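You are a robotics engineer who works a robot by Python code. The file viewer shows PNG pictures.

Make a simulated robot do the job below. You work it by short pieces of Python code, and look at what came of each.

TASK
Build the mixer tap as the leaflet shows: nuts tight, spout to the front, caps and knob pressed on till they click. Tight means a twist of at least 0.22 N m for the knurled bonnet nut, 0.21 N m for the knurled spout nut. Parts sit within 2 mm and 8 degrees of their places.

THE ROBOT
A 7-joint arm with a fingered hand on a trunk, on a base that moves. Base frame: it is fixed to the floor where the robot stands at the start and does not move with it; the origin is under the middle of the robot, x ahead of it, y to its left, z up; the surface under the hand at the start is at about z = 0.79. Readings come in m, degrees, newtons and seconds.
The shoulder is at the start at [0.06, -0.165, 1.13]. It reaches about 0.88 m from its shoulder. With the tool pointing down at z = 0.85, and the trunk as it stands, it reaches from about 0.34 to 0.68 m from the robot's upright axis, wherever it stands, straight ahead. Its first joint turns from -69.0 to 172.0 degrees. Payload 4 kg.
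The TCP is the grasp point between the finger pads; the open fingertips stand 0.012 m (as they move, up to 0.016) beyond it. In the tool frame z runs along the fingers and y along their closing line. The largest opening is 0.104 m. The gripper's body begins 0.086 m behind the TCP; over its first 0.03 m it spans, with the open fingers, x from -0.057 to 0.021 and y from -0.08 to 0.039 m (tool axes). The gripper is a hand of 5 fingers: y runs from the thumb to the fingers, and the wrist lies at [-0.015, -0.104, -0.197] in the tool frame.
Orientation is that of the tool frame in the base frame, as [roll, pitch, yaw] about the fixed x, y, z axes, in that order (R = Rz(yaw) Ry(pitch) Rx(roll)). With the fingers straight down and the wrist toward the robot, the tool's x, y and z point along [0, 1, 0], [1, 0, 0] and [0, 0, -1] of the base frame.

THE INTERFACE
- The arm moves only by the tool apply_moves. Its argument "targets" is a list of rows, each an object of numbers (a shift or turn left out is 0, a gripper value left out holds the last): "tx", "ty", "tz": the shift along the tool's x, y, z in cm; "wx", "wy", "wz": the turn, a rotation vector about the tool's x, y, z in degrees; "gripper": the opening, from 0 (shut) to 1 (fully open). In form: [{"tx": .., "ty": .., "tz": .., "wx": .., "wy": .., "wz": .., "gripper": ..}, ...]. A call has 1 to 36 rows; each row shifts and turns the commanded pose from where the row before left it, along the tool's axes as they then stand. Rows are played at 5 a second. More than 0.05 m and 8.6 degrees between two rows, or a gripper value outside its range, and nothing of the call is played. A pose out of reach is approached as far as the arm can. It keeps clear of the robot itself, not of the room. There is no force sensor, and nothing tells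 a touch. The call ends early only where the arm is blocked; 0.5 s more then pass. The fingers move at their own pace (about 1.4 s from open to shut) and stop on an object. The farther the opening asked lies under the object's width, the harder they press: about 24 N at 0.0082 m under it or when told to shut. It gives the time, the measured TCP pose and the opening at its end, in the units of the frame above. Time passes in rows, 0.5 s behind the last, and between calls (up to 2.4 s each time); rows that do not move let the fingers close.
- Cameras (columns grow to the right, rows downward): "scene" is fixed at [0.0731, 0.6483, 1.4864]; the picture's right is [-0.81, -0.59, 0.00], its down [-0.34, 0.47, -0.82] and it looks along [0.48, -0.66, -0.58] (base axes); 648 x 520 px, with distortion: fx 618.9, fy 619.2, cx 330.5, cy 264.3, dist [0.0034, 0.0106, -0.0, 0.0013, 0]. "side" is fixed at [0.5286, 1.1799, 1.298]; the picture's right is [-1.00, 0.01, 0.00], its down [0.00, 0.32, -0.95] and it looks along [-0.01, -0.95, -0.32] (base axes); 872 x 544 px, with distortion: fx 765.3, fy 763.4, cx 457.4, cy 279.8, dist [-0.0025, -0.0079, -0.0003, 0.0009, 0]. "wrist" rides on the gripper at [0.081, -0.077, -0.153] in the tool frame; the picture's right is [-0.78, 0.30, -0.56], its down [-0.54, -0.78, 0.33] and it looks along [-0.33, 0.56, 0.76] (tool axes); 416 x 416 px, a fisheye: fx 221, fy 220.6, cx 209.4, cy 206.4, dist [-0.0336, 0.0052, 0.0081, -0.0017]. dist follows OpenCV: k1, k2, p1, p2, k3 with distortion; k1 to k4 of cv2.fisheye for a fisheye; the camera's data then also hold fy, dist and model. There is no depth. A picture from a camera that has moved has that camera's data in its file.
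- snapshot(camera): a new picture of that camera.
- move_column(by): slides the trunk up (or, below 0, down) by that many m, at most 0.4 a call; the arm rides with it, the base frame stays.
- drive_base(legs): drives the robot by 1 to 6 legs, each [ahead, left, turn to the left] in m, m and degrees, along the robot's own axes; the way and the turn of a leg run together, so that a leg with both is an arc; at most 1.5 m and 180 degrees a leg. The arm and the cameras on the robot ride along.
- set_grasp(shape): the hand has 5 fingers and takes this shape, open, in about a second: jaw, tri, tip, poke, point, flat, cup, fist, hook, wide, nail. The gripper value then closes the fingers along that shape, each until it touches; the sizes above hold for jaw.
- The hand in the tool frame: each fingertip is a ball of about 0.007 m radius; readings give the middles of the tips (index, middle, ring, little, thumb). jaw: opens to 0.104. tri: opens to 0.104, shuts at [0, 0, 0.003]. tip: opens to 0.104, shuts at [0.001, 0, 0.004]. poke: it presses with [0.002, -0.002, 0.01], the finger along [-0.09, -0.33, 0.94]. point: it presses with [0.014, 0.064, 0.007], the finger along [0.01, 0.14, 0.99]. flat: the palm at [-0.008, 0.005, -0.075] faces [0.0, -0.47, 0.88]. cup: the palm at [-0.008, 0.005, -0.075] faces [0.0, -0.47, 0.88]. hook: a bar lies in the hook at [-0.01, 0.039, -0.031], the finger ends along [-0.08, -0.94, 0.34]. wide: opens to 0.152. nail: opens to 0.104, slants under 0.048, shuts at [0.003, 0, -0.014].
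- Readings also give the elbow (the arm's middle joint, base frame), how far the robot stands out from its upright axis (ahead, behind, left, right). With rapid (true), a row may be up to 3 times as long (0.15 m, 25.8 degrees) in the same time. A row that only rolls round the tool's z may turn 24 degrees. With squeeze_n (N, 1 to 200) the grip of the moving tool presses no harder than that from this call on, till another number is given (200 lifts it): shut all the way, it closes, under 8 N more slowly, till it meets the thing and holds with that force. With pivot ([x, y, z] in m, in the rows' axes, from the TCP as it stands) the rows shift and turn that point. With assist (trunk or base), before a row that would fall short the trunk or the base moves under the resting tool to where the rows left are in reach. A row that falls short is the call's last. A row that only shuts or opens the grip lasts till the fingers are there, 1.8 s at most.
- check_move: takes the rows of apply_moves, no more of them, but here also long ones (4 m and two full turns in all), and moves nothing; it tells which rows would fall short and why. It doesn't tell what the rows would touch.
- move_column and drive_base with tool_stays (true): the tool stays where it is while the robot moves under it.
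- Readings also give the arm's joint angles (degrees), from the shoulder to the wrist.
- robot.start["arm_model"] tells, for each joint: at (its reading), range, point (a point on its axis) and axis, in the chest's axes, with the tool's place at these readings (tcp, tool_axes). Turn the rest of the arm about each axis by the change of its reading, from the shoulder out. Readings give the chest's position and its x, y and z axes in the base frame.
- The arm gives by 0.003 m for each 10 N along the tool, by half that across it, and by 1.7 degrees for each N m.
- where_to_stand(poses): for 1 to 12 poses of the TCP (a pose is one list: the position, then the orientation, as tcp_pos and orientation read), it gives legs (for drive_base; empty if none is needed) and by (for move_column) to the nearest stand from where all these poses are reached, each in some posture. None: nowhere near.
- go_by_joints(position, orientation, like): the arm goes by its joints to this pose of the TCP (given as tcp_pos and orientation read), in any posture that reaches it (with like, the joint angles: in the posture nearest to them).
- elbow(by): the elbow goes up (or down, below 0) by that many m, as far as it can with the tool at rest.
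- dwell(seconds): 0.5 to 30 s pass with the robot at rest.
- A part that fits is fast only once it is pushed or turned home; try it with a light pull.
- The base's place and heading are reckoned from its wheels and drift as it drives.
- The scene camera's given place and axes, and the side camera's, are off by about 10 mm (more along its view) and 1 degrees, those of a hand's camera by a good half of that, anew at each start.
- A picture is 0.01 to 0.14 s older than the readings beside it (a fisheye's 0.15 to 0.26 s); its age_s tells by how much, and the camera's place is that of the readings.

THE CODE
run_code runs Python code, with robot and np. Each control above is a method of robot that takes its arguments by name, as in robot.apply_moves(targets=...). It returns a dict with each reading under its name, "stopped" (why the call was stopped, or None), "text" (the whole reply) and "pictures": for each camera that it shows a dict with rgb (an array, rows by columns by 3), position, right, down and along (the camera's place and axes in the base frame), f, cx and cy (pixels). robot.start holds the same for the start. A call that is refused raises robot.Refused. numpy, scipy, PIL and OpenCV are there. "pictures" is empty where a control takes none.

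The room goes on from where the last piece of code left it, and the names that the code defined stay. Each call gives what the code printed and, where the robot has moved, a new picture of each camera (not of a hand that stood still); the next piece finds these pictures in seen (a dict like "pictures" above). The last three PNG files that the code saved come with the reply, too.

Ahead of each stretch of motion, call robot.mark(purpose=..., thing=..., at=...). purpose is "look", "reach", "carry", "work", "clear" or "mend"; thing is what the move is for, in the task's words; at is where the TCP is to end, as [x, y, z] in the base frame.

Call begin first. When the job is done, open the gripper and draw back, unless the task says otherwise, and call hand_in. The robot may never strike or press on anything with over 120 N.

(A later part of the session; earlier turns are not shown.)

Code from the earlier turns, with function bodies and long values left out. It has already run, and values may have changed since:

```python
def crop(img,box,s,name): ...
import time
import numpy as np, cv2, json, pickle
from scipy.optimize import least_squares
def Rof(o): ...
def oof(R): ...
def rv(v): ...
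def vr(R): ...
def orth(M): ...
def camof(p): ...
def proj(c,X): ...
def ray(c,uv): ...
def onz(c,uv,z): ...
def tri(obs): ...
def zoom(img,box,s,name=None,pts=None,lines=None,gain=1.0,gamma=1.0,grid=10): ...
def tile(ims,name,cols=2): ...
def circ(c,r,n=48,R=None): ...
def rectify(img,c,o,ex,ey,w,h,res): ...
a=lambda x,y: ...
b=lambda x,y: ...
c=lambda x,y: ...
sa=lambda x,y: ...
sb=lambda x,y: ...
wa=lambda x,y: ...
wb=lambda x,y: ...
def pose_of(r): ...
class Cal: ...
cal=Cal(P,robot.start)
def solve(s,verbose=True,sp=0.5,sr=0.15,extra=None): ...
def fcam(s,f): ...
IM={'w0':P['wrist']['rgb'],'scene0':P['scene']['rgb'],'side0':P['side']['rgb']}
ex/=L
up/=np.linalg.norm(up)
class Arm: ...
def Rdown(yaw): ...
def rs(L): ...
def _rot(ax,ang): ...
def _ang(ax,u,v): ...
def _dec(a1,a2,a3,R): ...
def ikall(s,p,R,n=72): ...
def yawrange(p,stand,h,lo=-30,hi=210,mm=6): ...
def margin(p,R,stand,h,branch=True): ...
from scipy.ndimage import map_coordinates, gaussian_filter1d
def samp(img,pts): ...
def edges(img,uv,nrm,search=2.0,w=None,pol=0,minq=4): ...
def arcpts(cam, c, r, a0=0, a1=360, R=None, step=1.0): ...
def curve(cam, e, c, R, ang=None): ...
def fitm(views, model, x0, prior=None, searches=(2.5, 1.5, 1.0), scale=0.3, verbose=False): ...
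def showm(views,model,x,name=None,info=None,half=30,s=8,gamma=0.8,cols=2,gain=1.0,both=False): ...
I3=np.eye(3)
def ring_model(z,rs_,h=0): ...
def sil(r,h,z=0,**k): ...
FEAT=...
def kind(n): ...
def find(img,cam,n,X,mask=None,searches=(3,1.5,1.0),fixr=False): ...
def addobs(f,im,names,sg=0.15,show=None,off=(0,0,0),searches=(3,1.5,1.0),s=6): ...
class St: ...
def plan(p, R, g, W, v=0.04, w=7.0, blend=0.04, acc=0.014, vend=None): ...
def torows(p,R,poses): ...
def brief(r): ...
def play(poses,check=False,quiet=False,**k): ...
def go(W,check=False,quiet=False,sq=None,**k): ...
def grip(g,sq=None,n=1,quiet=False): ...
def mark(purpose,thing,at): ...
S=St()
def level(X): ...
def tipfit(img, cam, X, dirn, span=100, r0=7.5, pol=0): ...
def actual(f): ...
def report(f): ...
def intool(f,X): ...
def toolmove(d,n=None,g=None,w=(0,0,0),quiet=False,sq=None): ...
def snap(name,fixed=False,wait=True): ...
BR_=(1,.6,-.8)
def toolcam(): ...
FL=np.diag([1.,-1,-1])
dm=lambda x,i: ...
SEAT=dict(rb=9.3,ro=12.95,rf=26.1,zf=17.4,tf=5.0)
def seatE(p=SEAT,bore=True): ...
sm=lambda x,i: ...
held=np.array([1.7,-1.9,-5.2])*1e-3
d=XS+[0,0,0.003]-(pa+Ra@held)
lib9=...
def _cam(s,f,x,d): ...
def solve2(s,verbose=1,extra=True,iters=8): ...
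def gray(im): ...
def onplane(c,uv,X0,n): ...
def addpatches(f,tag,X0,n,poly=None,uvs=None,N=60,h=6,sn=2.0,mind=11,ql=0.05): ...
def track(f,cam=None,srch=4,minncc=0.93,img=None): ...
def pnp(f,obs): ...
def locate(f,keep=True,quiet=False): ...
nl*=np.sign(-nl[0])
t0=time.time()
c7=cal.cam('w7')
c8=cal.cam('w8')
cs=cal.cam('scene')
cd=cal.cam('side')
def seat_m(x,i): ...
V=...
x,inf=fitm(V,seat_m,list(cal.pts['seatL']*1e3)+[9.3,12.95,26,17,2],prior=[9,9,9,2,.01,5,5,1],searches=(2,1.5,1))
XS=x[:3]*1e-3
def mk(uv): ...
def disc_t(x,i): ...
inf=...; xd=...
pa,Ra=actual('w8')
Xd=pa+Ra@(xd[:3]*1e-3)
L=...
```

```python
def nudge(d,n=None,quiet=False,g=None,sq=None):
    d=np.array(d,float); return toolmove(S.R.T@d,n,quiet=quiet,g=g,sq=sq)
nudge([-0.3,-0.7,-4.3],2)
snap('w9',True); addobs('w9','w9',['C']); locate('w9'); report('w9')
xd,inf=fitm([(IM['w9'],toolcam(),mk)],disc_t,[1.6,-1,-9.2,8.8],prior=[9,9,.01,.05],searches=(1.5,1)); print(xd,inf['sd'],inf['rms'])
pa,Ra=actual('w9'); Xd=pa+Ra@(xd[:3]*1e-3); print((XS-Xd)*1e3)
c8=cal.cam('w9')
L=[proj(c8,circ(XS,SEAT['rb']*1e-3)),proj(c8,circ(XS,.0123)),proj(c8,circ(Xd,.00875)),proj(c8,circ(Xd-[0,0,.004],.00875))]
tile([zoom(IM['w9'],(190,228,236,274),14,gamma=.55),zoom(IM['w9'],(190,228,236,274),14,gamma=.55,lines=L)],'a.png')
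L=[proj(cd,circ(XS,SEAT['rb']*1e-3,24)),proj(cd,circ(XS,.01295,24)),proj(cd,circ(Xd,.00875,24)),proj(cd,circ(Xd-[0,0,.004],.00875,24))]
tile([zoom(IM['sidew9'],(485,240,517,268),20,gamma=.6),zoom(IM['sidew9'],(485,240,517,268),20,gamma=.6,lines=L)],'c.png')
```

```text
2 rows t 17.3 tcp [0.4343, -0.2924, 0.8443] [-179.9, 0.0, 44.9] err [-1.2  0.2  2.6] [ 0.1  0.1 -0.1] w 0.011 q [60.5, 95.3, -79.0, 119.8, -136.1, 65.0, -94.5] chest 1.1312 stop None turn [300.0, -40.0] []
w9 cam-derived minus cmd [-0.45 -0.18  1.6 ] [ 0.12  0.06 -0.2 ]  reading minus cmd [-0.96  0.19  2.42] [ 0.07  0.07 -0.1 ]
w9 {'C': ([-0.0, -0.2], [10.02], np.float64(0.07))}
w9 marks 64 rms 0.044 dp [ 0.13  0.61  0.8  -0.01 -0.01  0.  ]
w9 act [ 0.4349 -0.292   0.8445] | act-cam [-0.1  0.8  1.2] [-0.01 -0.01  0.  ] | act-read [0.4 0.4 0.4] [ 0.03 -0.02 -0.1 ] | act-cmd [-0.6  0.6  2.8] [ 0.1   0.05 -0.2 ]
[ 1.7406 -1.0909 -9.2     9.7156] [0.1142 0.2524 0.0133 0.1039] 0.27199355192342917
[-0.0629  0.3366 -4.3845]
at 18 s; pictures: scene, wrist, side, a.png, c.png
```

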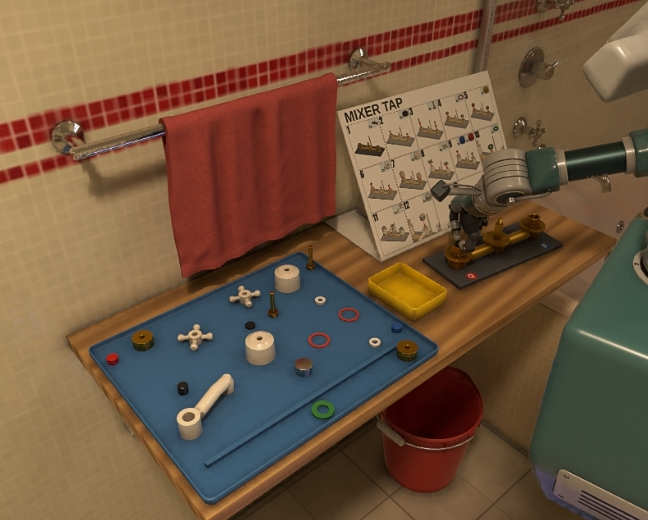

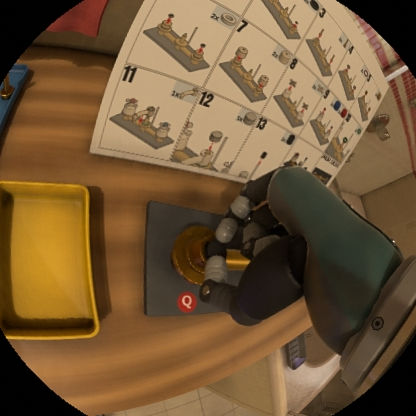

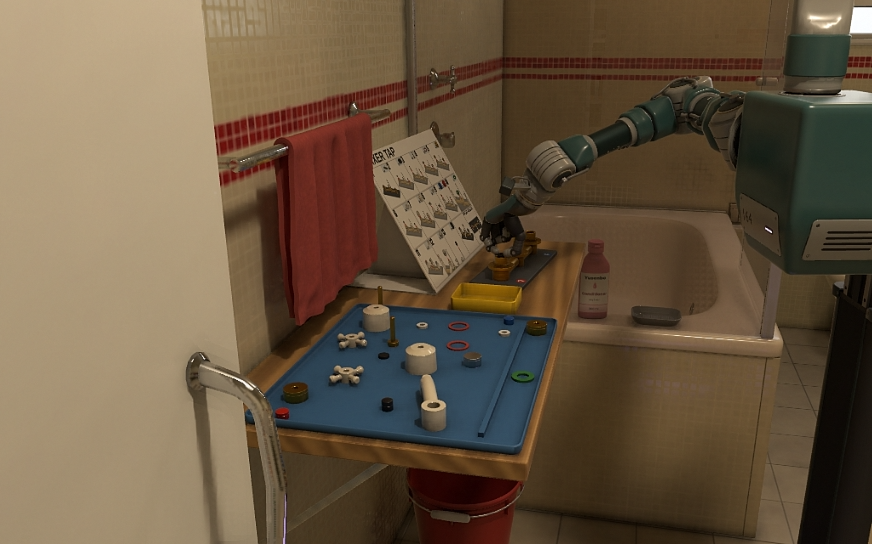

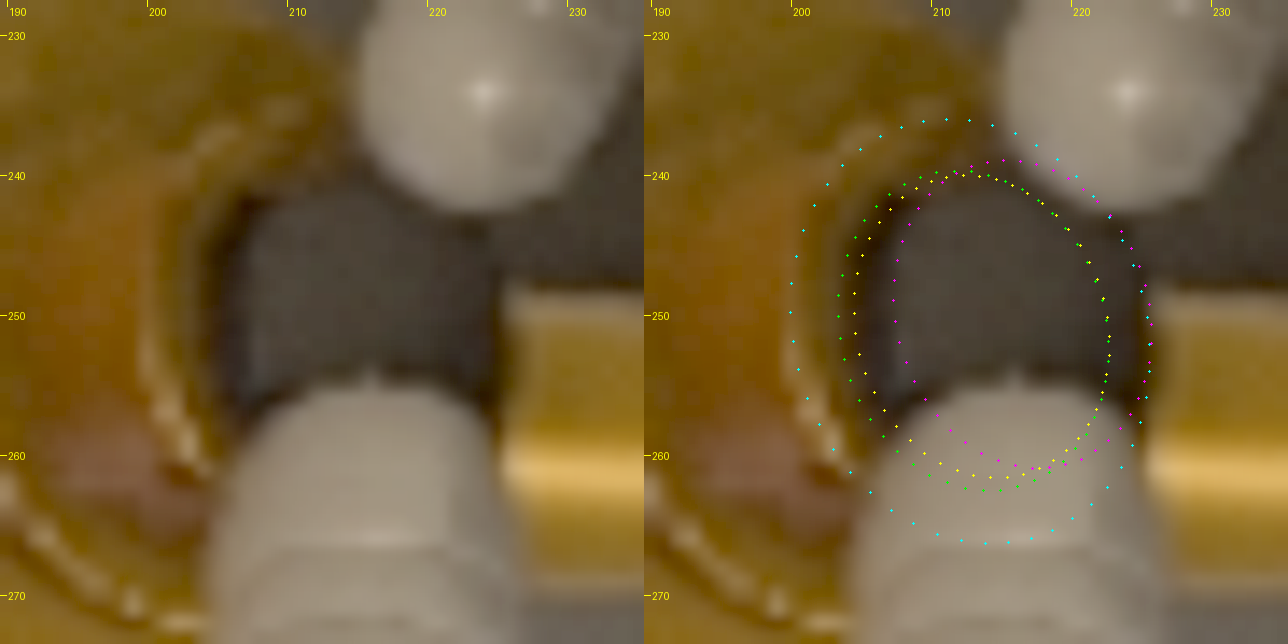

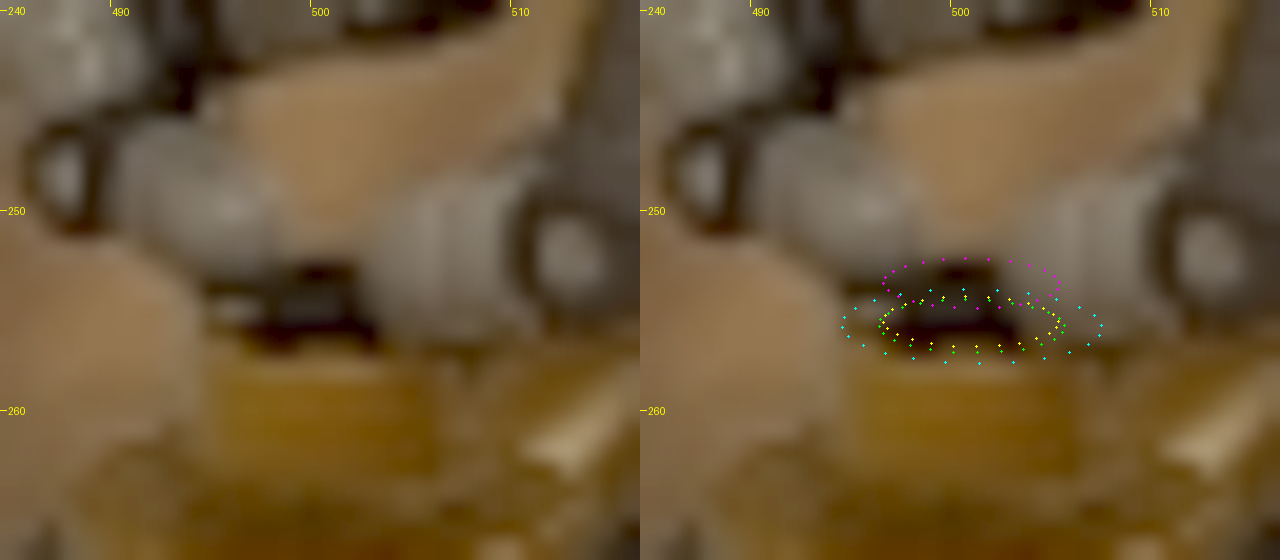

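```python
nudge([0,0.25,-1.2],1)
snap('w10'); locate('w10'); report('w10')
mark('clear','black seat washer',actual('w10')[0]+[0,0,0.04])
r=grip(0.25)
snap('w11',True); locate('w11')
tile([zoom(IM[f],(185,218,245,284),10,gamma=.55) for f in('w10','w11')],'a.png')
```

```text
1 rows t 18.8 tcp [0.4347, -0.2925, 0.8431] [-180.0, 0.0, 44.9] err [-0.8 -0.2  2.6] [ 0.   0.  -0.1] w 0.0118 q [60.4, 95.2, -79.0, 119.7, -136.3, 64.9, -94.3] chest 1.1313 stop None turn [300.0, -40.0] []
w10 cam-derived minus cmd [ 0.   -0.49  3.65] [-0.02 -0.02 -0.19]  reading minus cmd [-0.76 -0.16  2.62] [ 0.07 -0.07 -0.1 ]
w10 marks 64 rms 0.038 dp [-0.04  1.01 -0.13  0.1  -0.04  0.  ]
w10 act [ 0.435  -0.2917  0.8435] | act-cam [-0.4  1.2 -0.6] [ 0.1  -0.04  0.  ] | act-read [0.3 0.8 0.4] [ 0.02  0.   -0.09] | act-cmd [-0.4  0.7  3. ] [ 0.09 -0.07 -0.19]
1 rows t 21.0 tcp [0.4349, -0.2913, 0.8414] [-179.9, 0.0, 44.9] err [-0.6  1.   0.9] [ 0.1  0.1 -0.1] w 0.028 q [60.3, 95.1, -79.1, 119.7, -136.5, 64.9, -94.2] chest 1.1312 stop None turn [300.0, -40.0] []
w11 cam-derived minus cmd [-0.57  1.17  0.48] [ 0.08  0.2  -0.17]  reading minus cmd [-0.66  0.94  1.02] [ 0.07  0.07 -0.1 ]
w11 marks 65 rms 0.048 dp [ 0.17 -0.03  0.79  0.02 -0.17 -0.01]
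at 21 s; pictures: scene, wrist, side, a.png
```

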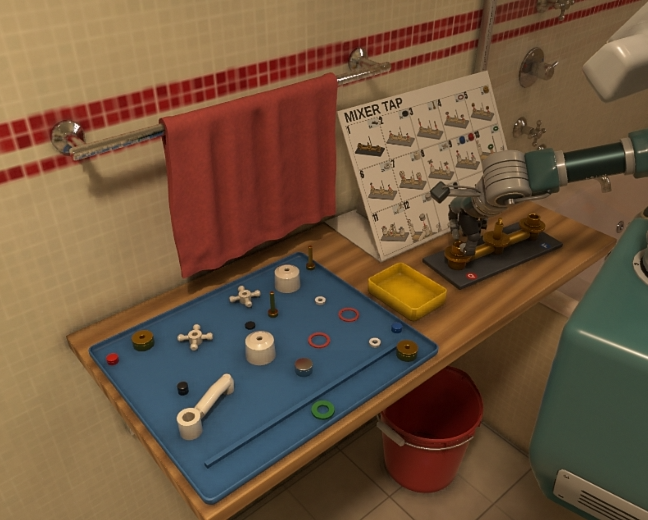

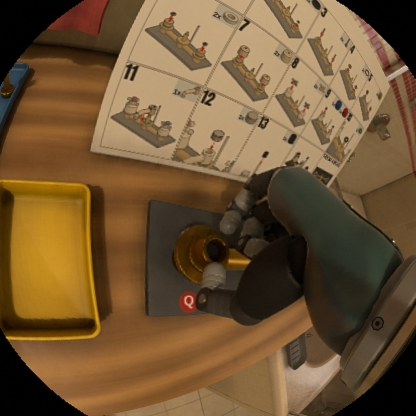

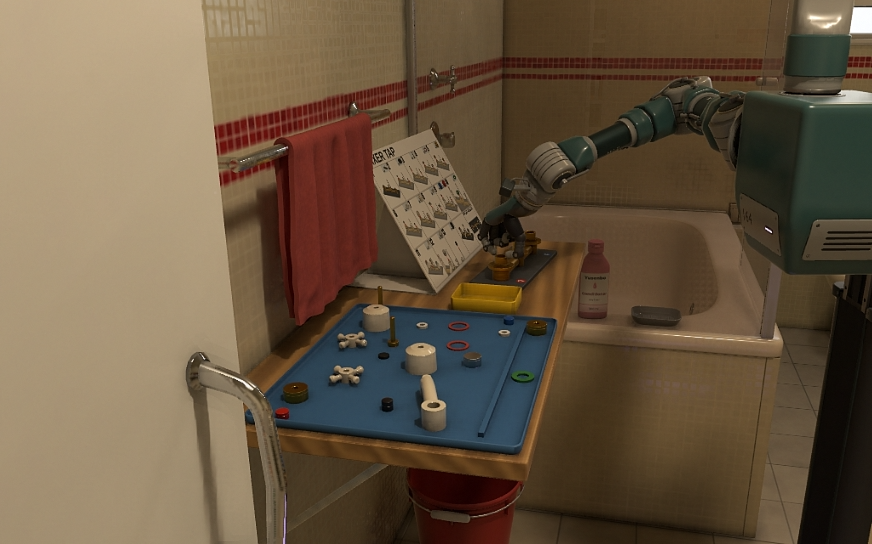

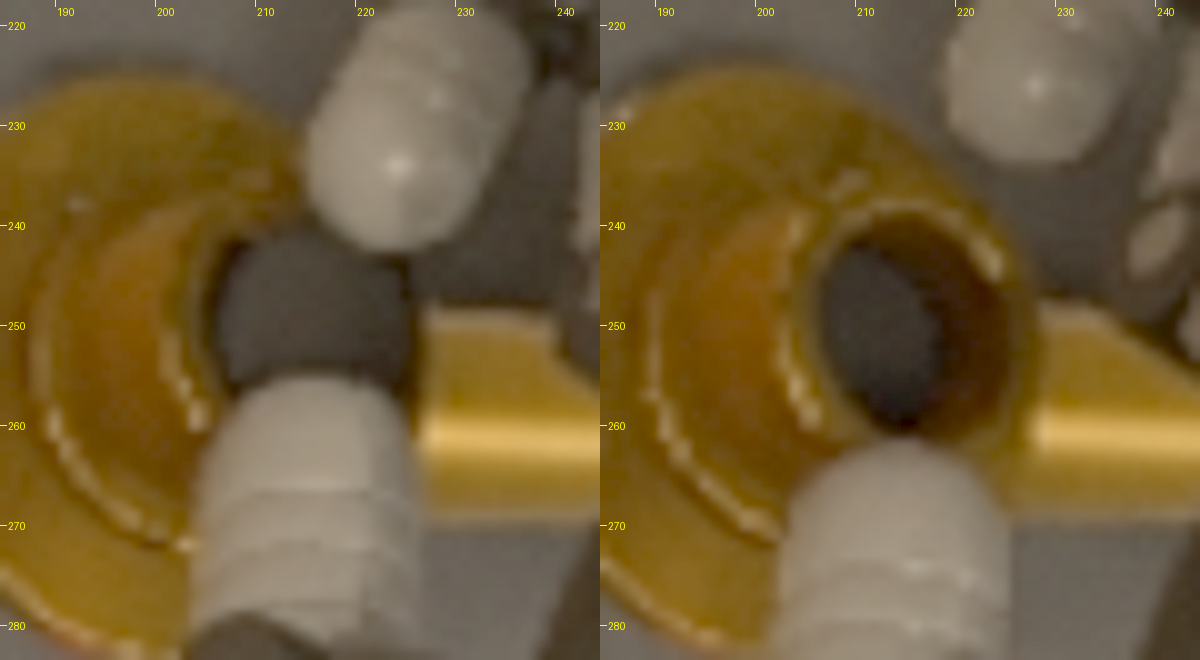

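```python
cal.solve(0); c11=cal.cam('w11'); c7=cal.cam('w7')
def m_(x,i):
    c=np.array(x[:3])*1e-3
    E=[dict(r=x[3]*1e-3,z=0,w=(1,1,0),pol=1)]
    if i==1: E.append(dict(r=.00875,z=-x[4]*1e-3,a=(130,230),w=(-.3,0,1),pol=-1,q=2))
    return c,I3,E
V=[(IM['w7'],c7,lambda uv:uv[:,0]<201),(IM['w11'],c11,lambda uv:uv[:,1]<259),(IM['scene0'],cal.cam('scene')),(IM['side0'],cal.cam('side'))]
x,inf=fitm(V,m_,list(XS*1e3)+[9.3,8],searches=(2.5,1.5,1)); print(x,inf['sd'],inf['rms'],inf['per'])
showm(V[:2],m_,x,'a.png',half=20,s=14,gamma=.55)
XS=x[:3]*1e-3; cal.obs.append(('w11','seatL',tuple(proj(c11,find(IM['w11'],c11,'seatL',XS,mask=lambda uv:uv[:,1]<259)[0])),.2))
OFF=np.array([-0.0003,0.0005,0.0024]); ZM=cal.pts['discA'][2]-0.004; print(ZM)
Rg=Rdown(118); tgt=cal.pts['discA']-Rg@np.array([0.002,0,0]); tgt[2]=ZM-0.006
print(margin(tgt,Rg,(0.0167,0.164,0),1.13))
Wp=[(S.p+[0,0,0.06],None,0.27),(np.array([0.60,0.02,0.90]),Rdown(105)),(tgt-OFF+[0,0,0.085],Rg),(tgt-OFF+[0,0,0.014],Rg)]
go(Wp,check=True);
```

```text
[ 435.0515 -290.0598  849.1968    9.3236    9.5881] [0.0946 0.2114 0.2455 0.0758 0.5282] 0.24696091465098674 [(0, 0, 44, 0.05), (1, 0, 56, -0.02), (1, 1, 18, -0.07), (2, 0, 30, -0.08), (3, 0, 29, -0.01)]
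0.7940683472278355
(np.float64(29.586933292597323), array([  91.1308,   37.5342, -117.4131,   87.1074, -112.0272,   30.5535, -141.6194]))
check: every row is in reach
fingertips at the last pose, as now bent (base frame): [[0.661, 0.083, 0.816], [0.645, 0.062, 0.849], [0.649, 0.046, 0.857], [0.653, 0.036, 0.864], [0.624, 0.064, 0.817]]
at 21 s; pictures: scene, wrist, side, a.png
```

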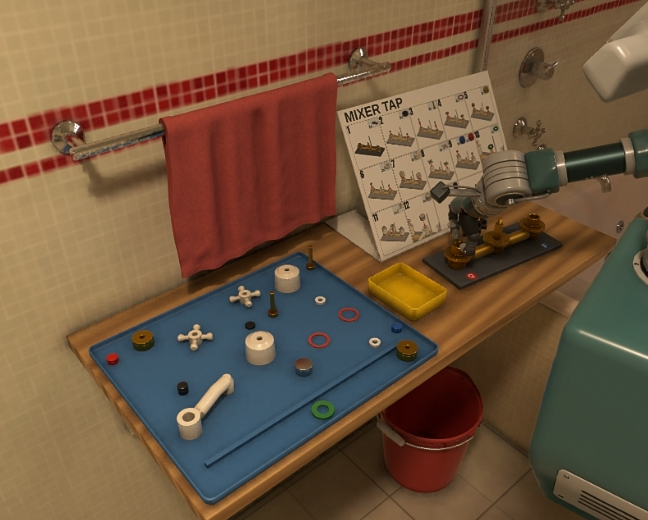

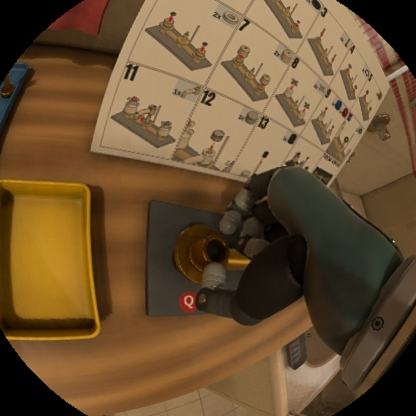

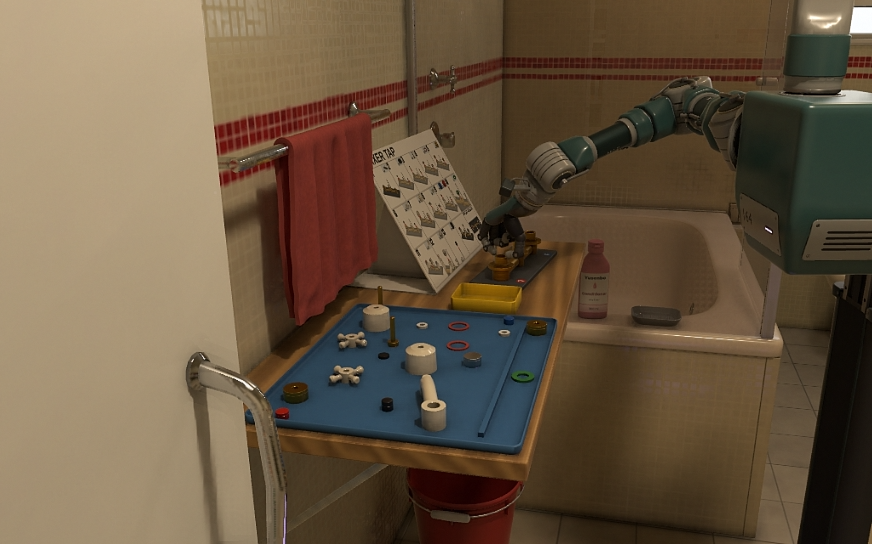

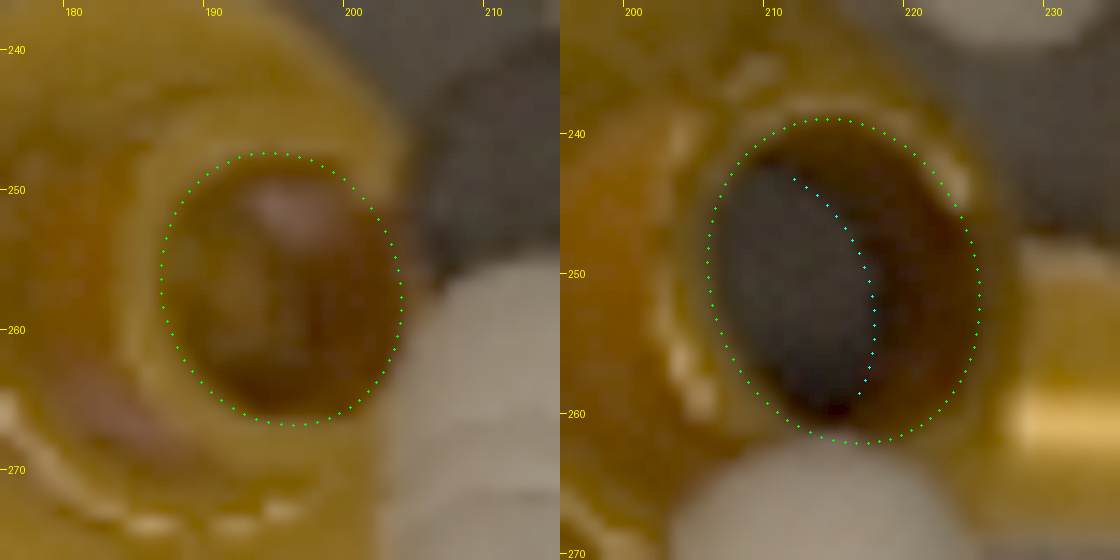

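```python
lib10=r'''
HANDPOLY=np.array([(196,305),(200,262),(216,228),(232,190),(250,170),(285,160),(300,162),(416,255),(416,416),(335,385),(305,320),(250,330)],np.int32)
def inhand(u,m=0): return cv2.pointPolygonTest(HANDPOLY,(float(u[0]),float(u[1])),True)>-m
ONMAT=set(['discA','ringA','ringB','green','washA','washB','shroudA','shroudB','spout','crossA','crossB','nutA','nutB'])
def matlocate(f,also=(),show=None,solve=True):
    c=cal.cam(f); N=[]
    for n in sorted(ONMAT):
        u=proj(c,cal.pts[n]); d=np.linalg.norm(cal.pts[n]-c['pos']); rp=max(FEAT[kind(n)][0])*1e-3/d*221
        if n in also or (u.min()>rp*.6 and u.max()<415-rp*.6 and np.hypot(u[0]-208,u[1]-208)<232-rp and not inhand(u,rp*.6)): N.append(n)
    addobs(f,f,N,searches=(4,2,1),show=show); ob=[o for o in cal.obs if o[0]==f]; 
    if len(ob)>=1: pnp(f,ob)
    locate(f)
    if solve: cal.solve(0)
    report(f)
'''
open('lib10.py','w').write(lib10); exec(lib10)
mark('reach','black seat washer',tgt)
go(Wp)
snap('w12',True); matlocate('w12',also=['discA'],show='a.png')
print(intool('w12',cal.pts['discA'])*1e3)
zoom(IM['w12'],(130,170,300,340),6,'b.png',gamma=.7)
```

```text
21 rows t 26.7 tcp [0.6443, 0.0714, 0.8028] [179.9, -0.2, 117.7] err [ 0.5 -0.6  3.1] [ 0.2  0.  -0.3] w 0.0279 q [67.5, 41.4, -79.1, 89.5, -121.7, 51.1, -154.8] chest 1.1319 stop None turn [160.0, -10.0] []
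w12 cam-derived minus cmd [-0.47 -0.49  2.94] [ 0.06  0.03 -0.3 ]  reading minus cmd [ 0.46 -0.57  3.13] [ 0.22  0.01 -0.3 ]
w12 {'crossA': ([0.4, -0.3], [4.3], np.float64(0.11)), 'discA': ([0.7, -0.3], [8.76], np.float64(0.15)), 'nutA': ([0.4, -0.3], [17.15], np.float64(0.3)), 'ringA': ([1.1, -0.0], [17.77, 13.51], np.float64(0.15)), 'shroudA': ([0.8, -0.2], [4.68], np.float64(0.15)), 'washB': ([0.8, -0.3], [9.46, 4.46], np.float64(0.14))}
w12 marks 0 rms 0.07 dp [-0.91  0.23  0.25  0.06  0.03 -0.02]
w12 act [0.6433 0.0716 0.8029] | act-cam [-0.   0.1  0.3] [0.06 0.04 0.01] | act-read [-1.   0.2  0.1] [-0.11  0.06  0.  ] | act-cmd [-0.5 -0.3  3.2] [ 0.12  0.06 -0.3 ]
[2.4856 0.8577 4.8648]
at 27 s; pictures: scene, wrist, side, a.png, b.png
```

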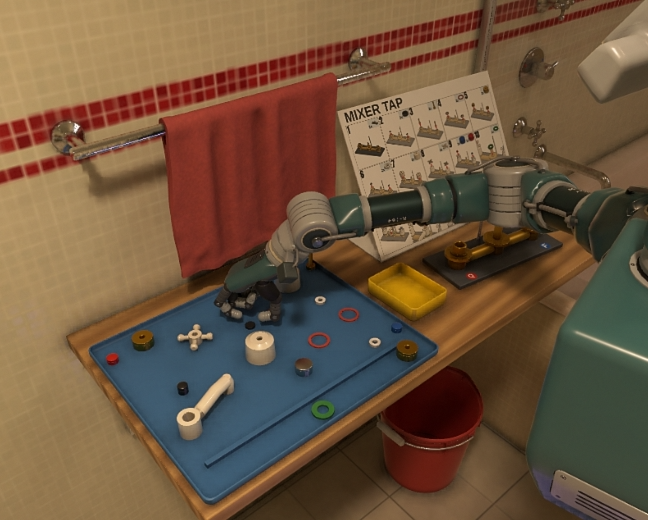

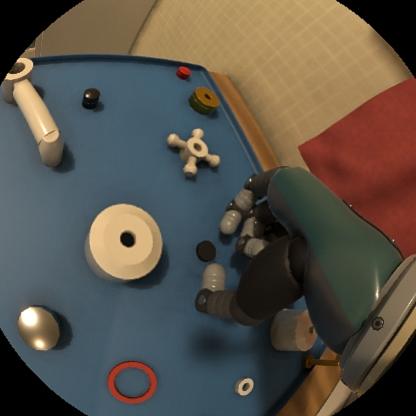

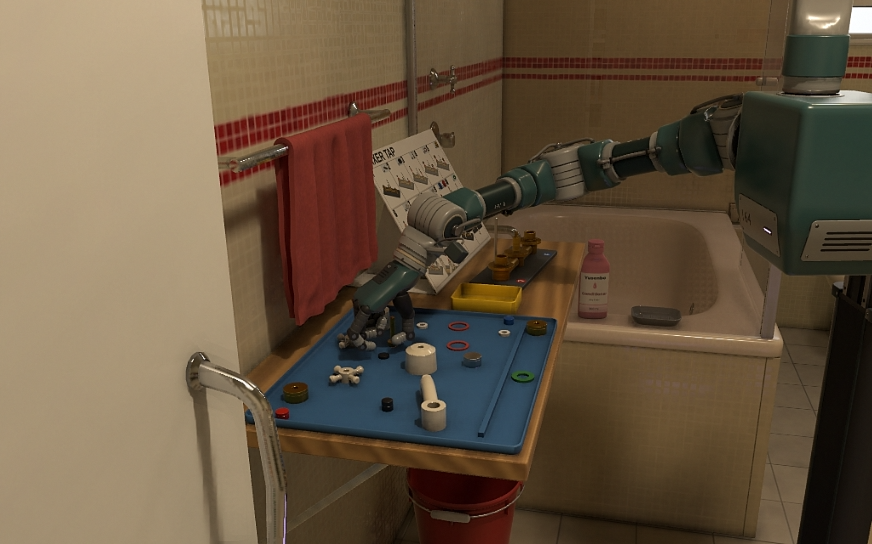

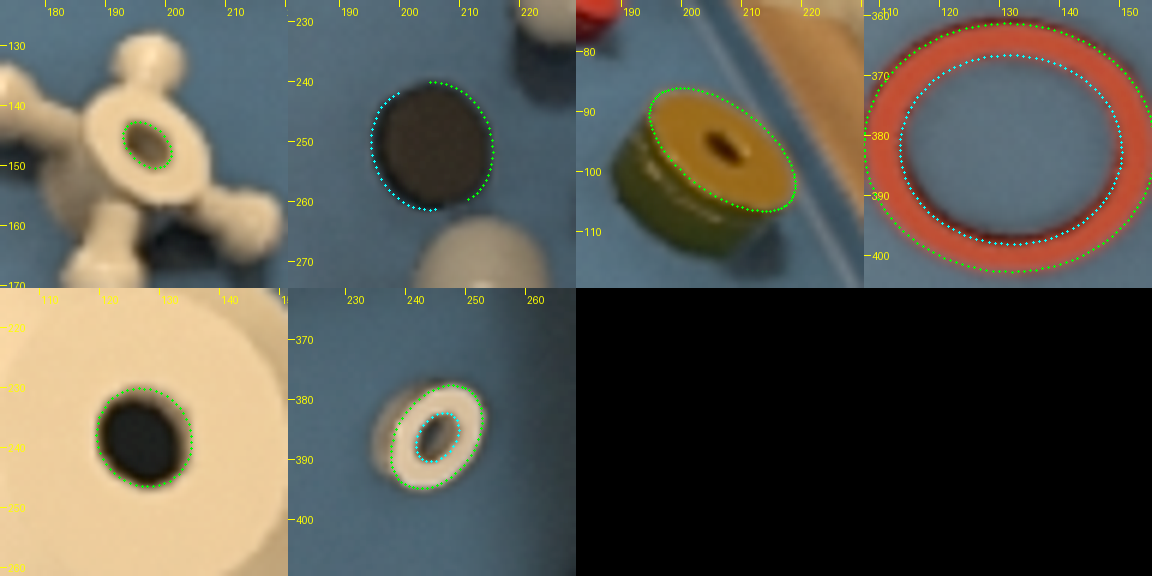

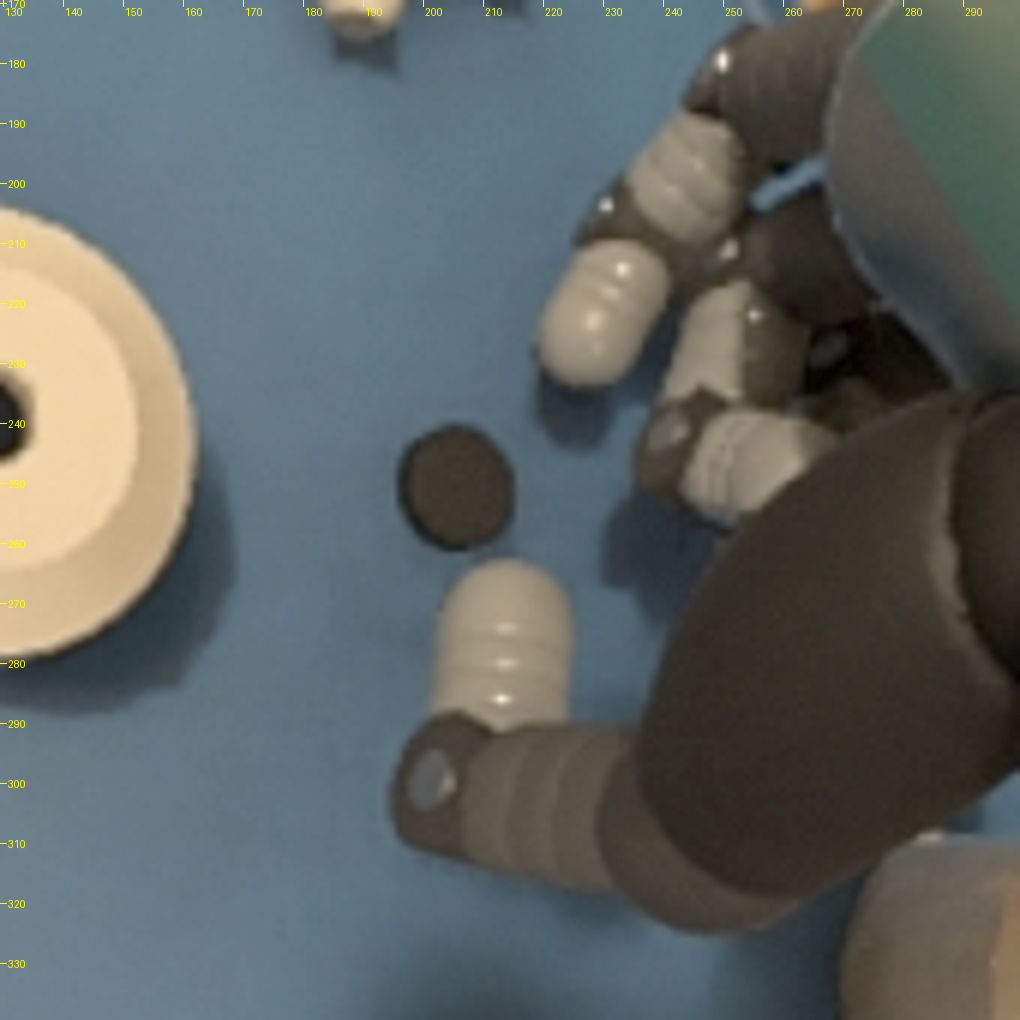

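```python
d=intool('w12',cal.pts['discA'])*1e3-np.array([2.0,-0.5,-10.8])
mark('reach','black seat washer',actual('w12')[0]+S.R@d*1e-3)
toolmove(d,3)
r=grip(0,sq=5,n=2)
snap('w13'); ONMAT.discard('discA'); matlocate('w13'); print('mat in tool',intool('w13',[*cal.pts['discA'][:2],ZM])*1e3)
mark('carry','black seat washer',S.p+[0,0,0.032])
r=toolmove([0,0,-32],4)
snap('w14',True); matlocate('w14')
xd,inf=fitm([(IM['w14'],toolcam(),mk)],disc_t,[1.6,-1,-9.2,8.8],prior=[9,9,.01,.05],searches=(3,1.5,1)); print(xd,inf['sd'],inf['rms'])
tile([zoom(IM[f],(185,218,245,284),10,gamma=.55) for f in('w13','w14')],'a.png')
pa,Ra=actual('w14'); Xd=pa+Ra@(xd[:3]*1e-3)
showm([(IM['scenew14'],cal.cam('scene')),(IM['sidew14'],cal.cam('side'))],dm,Xd*1e3,'c.png',half=16,s=18,gamma=.7,both=True);
```

```text
3 rows t 28.3 tcp [0.6438, 0.0739, 0.7867] [-180.0, -0.2, 117.7] err [-1.   0.9  2.7] [ 0.2  0.1 -0.3] w 0.0279 q [66.2, 40.6, -79.6, 88.2, -122.8, 49.6, -154.7] chest 1.1319 stop None turn [150.0, -10.0] []
2 rows t 30.0 tcp [0.6441, 0.0726, 0.7891] [179.9, -0.2, 117.7] err [-0.7 -0.4  5.1] [ 0.2  0.  -0.3] w 0.0121 q [66.3, 40.6, -79.5, 88.1, -122.7, 49.6, -154.8] chest 1.1319 stop None turn [150.0, -10.0] []
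w13 cam-derived minus cmd [-0.64  1.34  4.47] [ 0.16  0.07 -0.29]  reading minus cmd [-0.71 -0.43  5.1 ] [ 0.22  0.01 -0.3 ]
w13 {'crossA': ([0.5, 0.2], [4.25], np.float64(0.17)), 'nutA': ([0.8, 0.5], [17.33], np.float64(0.25)), 'ringA': ([0.0, 0.0], [17.83, 13.58], np.float64(0.2)), 'shroudA': ([0.2, 0.0], [4.71], np.float64(0.2)), 'washB': ([-0.0, -0.6], [9.48, 4.63], np.float64(0.14))}
w13 marks 0 rms 0.097 dp [-0.03 -0.02 -0.38 -0.01  0.04  0.02]
w13 act [0.6441 0.0735 0.7885] | act-cam [-0.1 -0.9  0. ] [0.01 0.03 0.02] | act-read [ 0.   0.9 -0.6] [-0.06  0.09  0.03] | act-cmd [-0.7  0.4  4.5] [ 0.17  0.1  -0.27]
mat in tool [ 1.2519 -0.7099 -5.5543]
4 rows t 31.6 tcp [0.6447, 0.0739, 0.8183] [179.9, -0.1, 117.6] err [-0.1  0.9  2.3] [ 0.1 -0.  -0.4] w 0.012 q [68.9, 41.3, -78.6, 90.2, -120.7, 52.7, -154.7] chest 1.1319 stop None turn [160.0, -10.0] []
w14 cam-derived minus cmd [-0.23  0.61  1.54] [ 0.09  0.11 -0.26]  reading minus cmd [-0.01  0.97  2.3 ] [ 0.22  0.01 -0.3 ]
w14 {'crossA': ([-0.4, 0.2], [4.39], np.float64(0.11)), 'nutA': ([-0.4, -0.4], [17.2], np.float64(0.3)), 'ringA': ([0.1, -0.0], [17.8, 13.58], np.float64(0.14)), 'shroudA': ([-0.4, -0.2], [4.45], np.float64(0.23)), 'shroudB': ([-0.1, -0.0], [4.22], np.float64(0.26)), 'washB': ([-0.1, -0.0], [9.49, 4.49], np.float64(0.1))}
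w14 marks 0 rms 0.138 dp [ 0.15  0.1   0.22  0.05  0.1  -0.04]
w14 act [0.6448 0.0739 0.8181] | act-cam [0.2 0.3 0.6] [ 0.04  0.08 -0.03] | act-read [ 0.  -0.1 -0.2] [-0.09  0.18  0.  ] | act-cmd [-0.   0.9  2.1] [ 0.13  0.18 -0.3 ]
[ 1.3721 -1.4124 -9.2     8.789 ] [0.113  0.2089 0.0133 0.0595] 0.22781051746800213
at 32 s; pictures: scene, wrist, side, a.png, c.png
```

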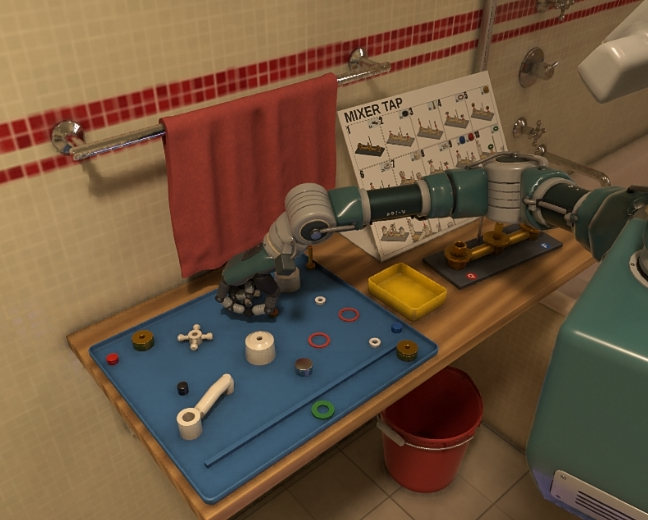

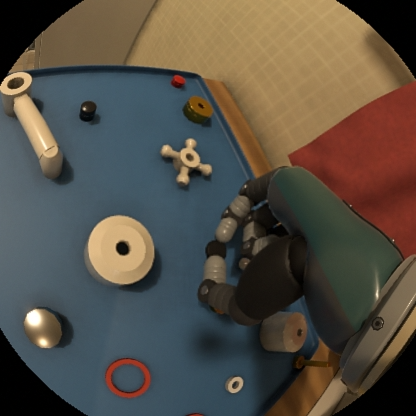

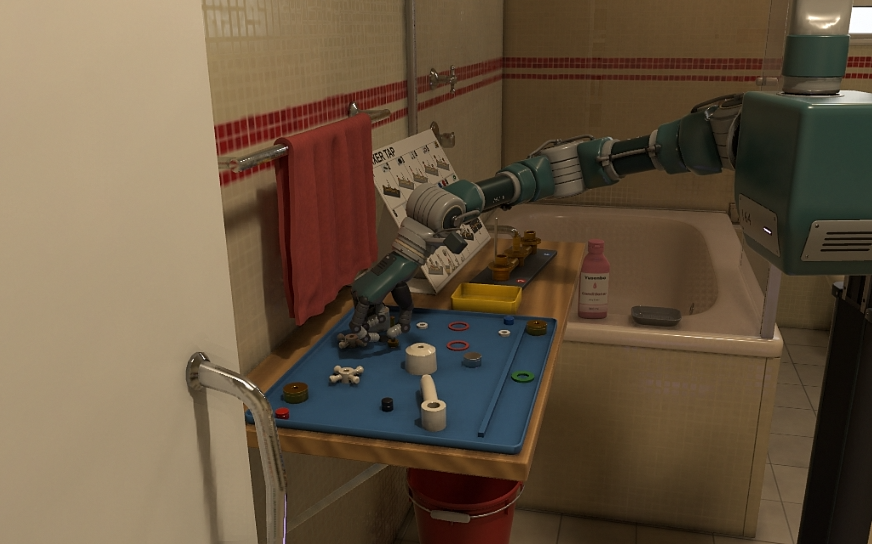

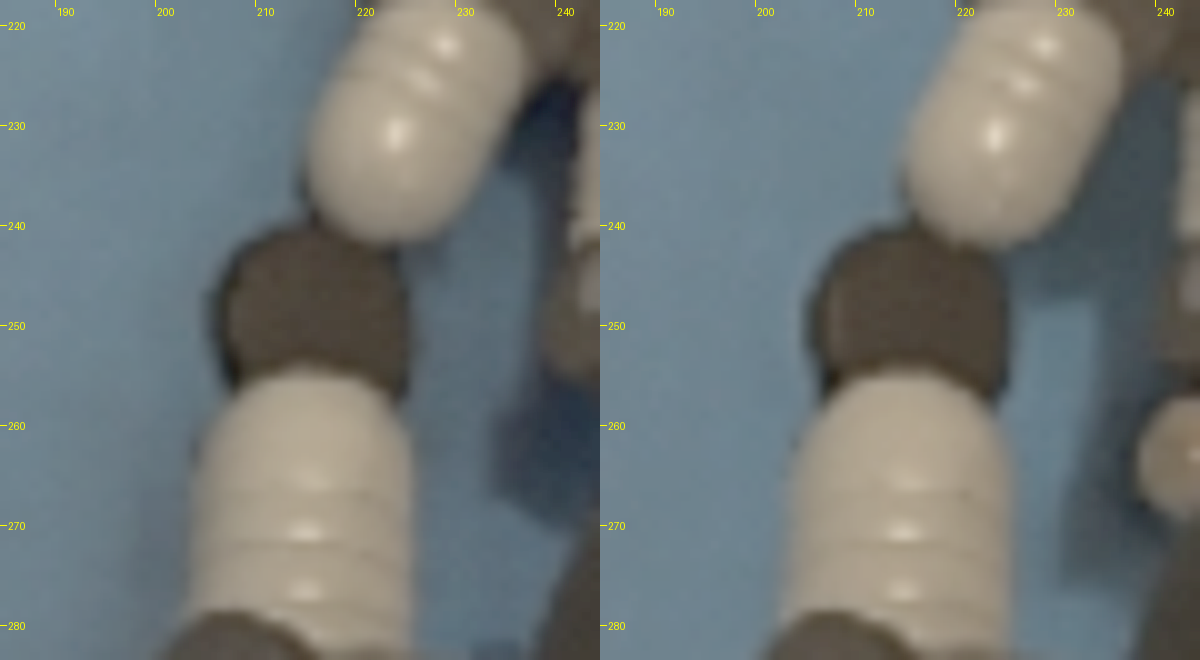

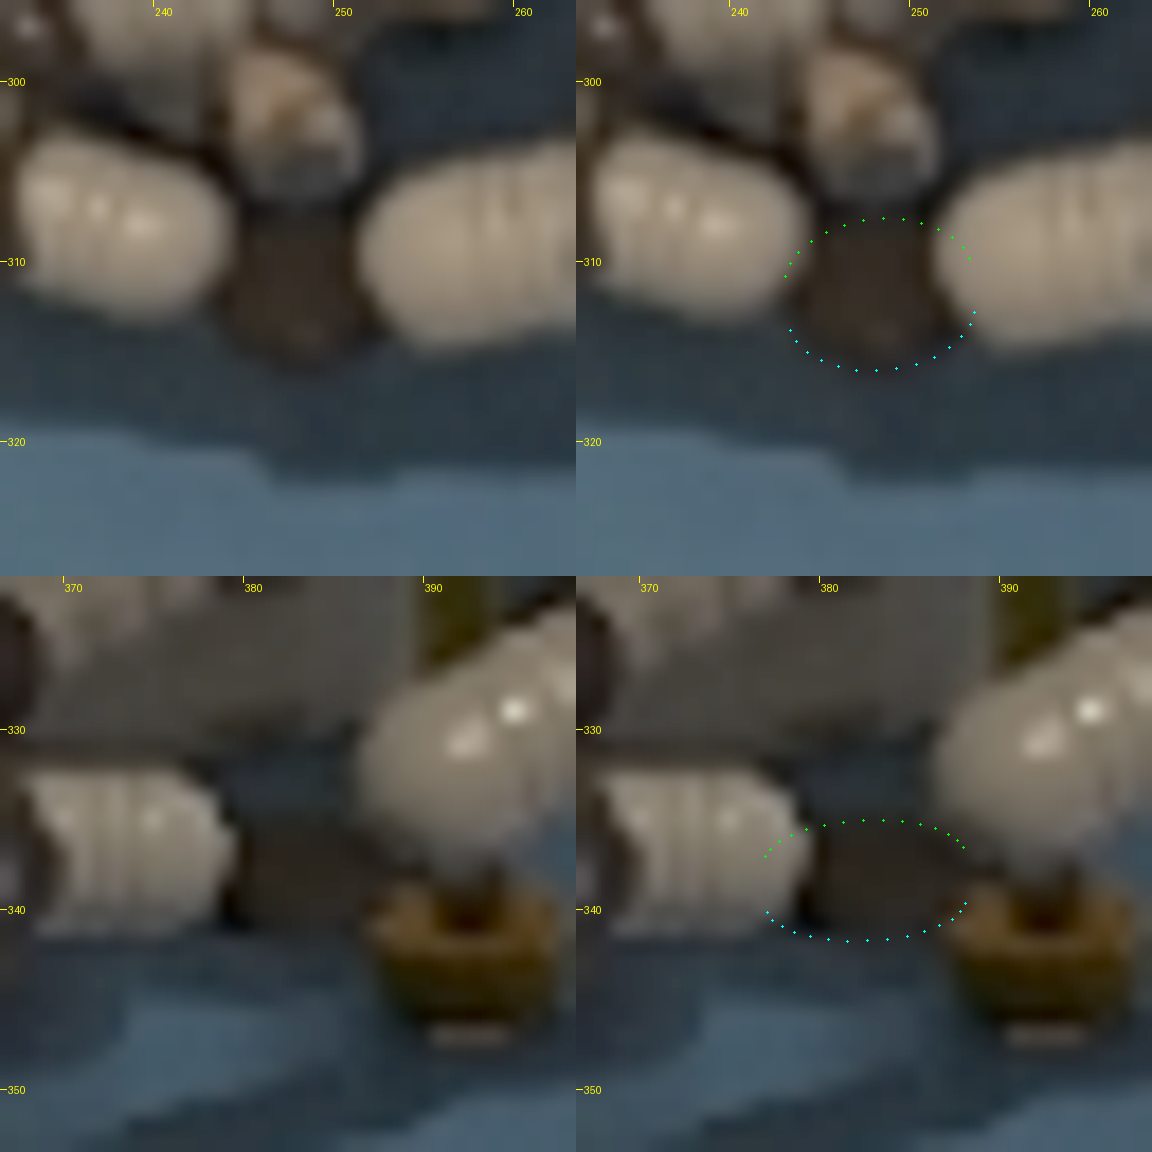

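```python
held=np.array([1.55,-1.6,-5.5])*1e-3
Rg=Rdown(40); XR=cal.pts['seatR'].copy(); XR[2]=XS[2]
tgt=XR-Rg@held+[0,0,0.03]
Wp=[(S.p+[0,0,0.07],None),(np.array([0.50,-0.14,0.92]),Rdown(75)),(np.array([0.36,-0.38,0.935]),Rdown(45)),(tgt-OFF+[0,0,0.04],Rg),(tgt-OFF,Rg)]
c_=go(Wp,check=True)
if 'every row is in reach' in c_['text']:
    mark('carry','black seat washer',tgt); go(Wp)
    snap('w15',True); locate('w15'); report('w15')
    zoom(IM['w15'],(110,170,290,350),6,'a.png',gamma=.7,pts=[proj(cal.cam('w15'),cal.pts[n]) for n in('seatR','post','rod','F')])
```

```text
check: every row is in reach
fingertips at the last pose, as now bent (base frame): [[0.369, -0.485, 0.888], [0.351, -0.48, 0.931], [0.336, -0.489, 0.937], [0.326, -0.496, 0.943], [0.351, -0.463, 0.889]]
26 rows t 37.8 tcp [0.357, -0.4764, 0.8753] [179.8, -0.2, 39.8] err [-2.7  0.1  4. ] [-0.  -0.3 -0.2] w 0.011 q [69.9, 110.6, -87.0, 100.4, -117.6, 47.2, -124.0] chest 1.1294 stop None turn [180.0, -20.0] []
w15 cam-derived minus cmd [-2.76 -1.47  4.39] [-0.02 -0.24 -0.09]  reading minus cmd [-2.75  0.12  4.3 ] [-0.1  -0.35 -0.2 ]
w15 marks 16 rms 0.134 dp [ 0.43  0.24  0.23  0.   -0.04 -0.09]
w15 act [ 0.3574 -0.477   0.8759] | act-cam [0.4 1.  0.2] [ 0.   -0.04 -0.09] | act-read [ 0.4 -0.6  0.3] [0.09 0.07 0.02] | act-cmd [-2.3 -0.4  4.6] [-0.02 -0.28 -0.18]
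at 38 s; pictures: scene, wrist, side, a.png
```

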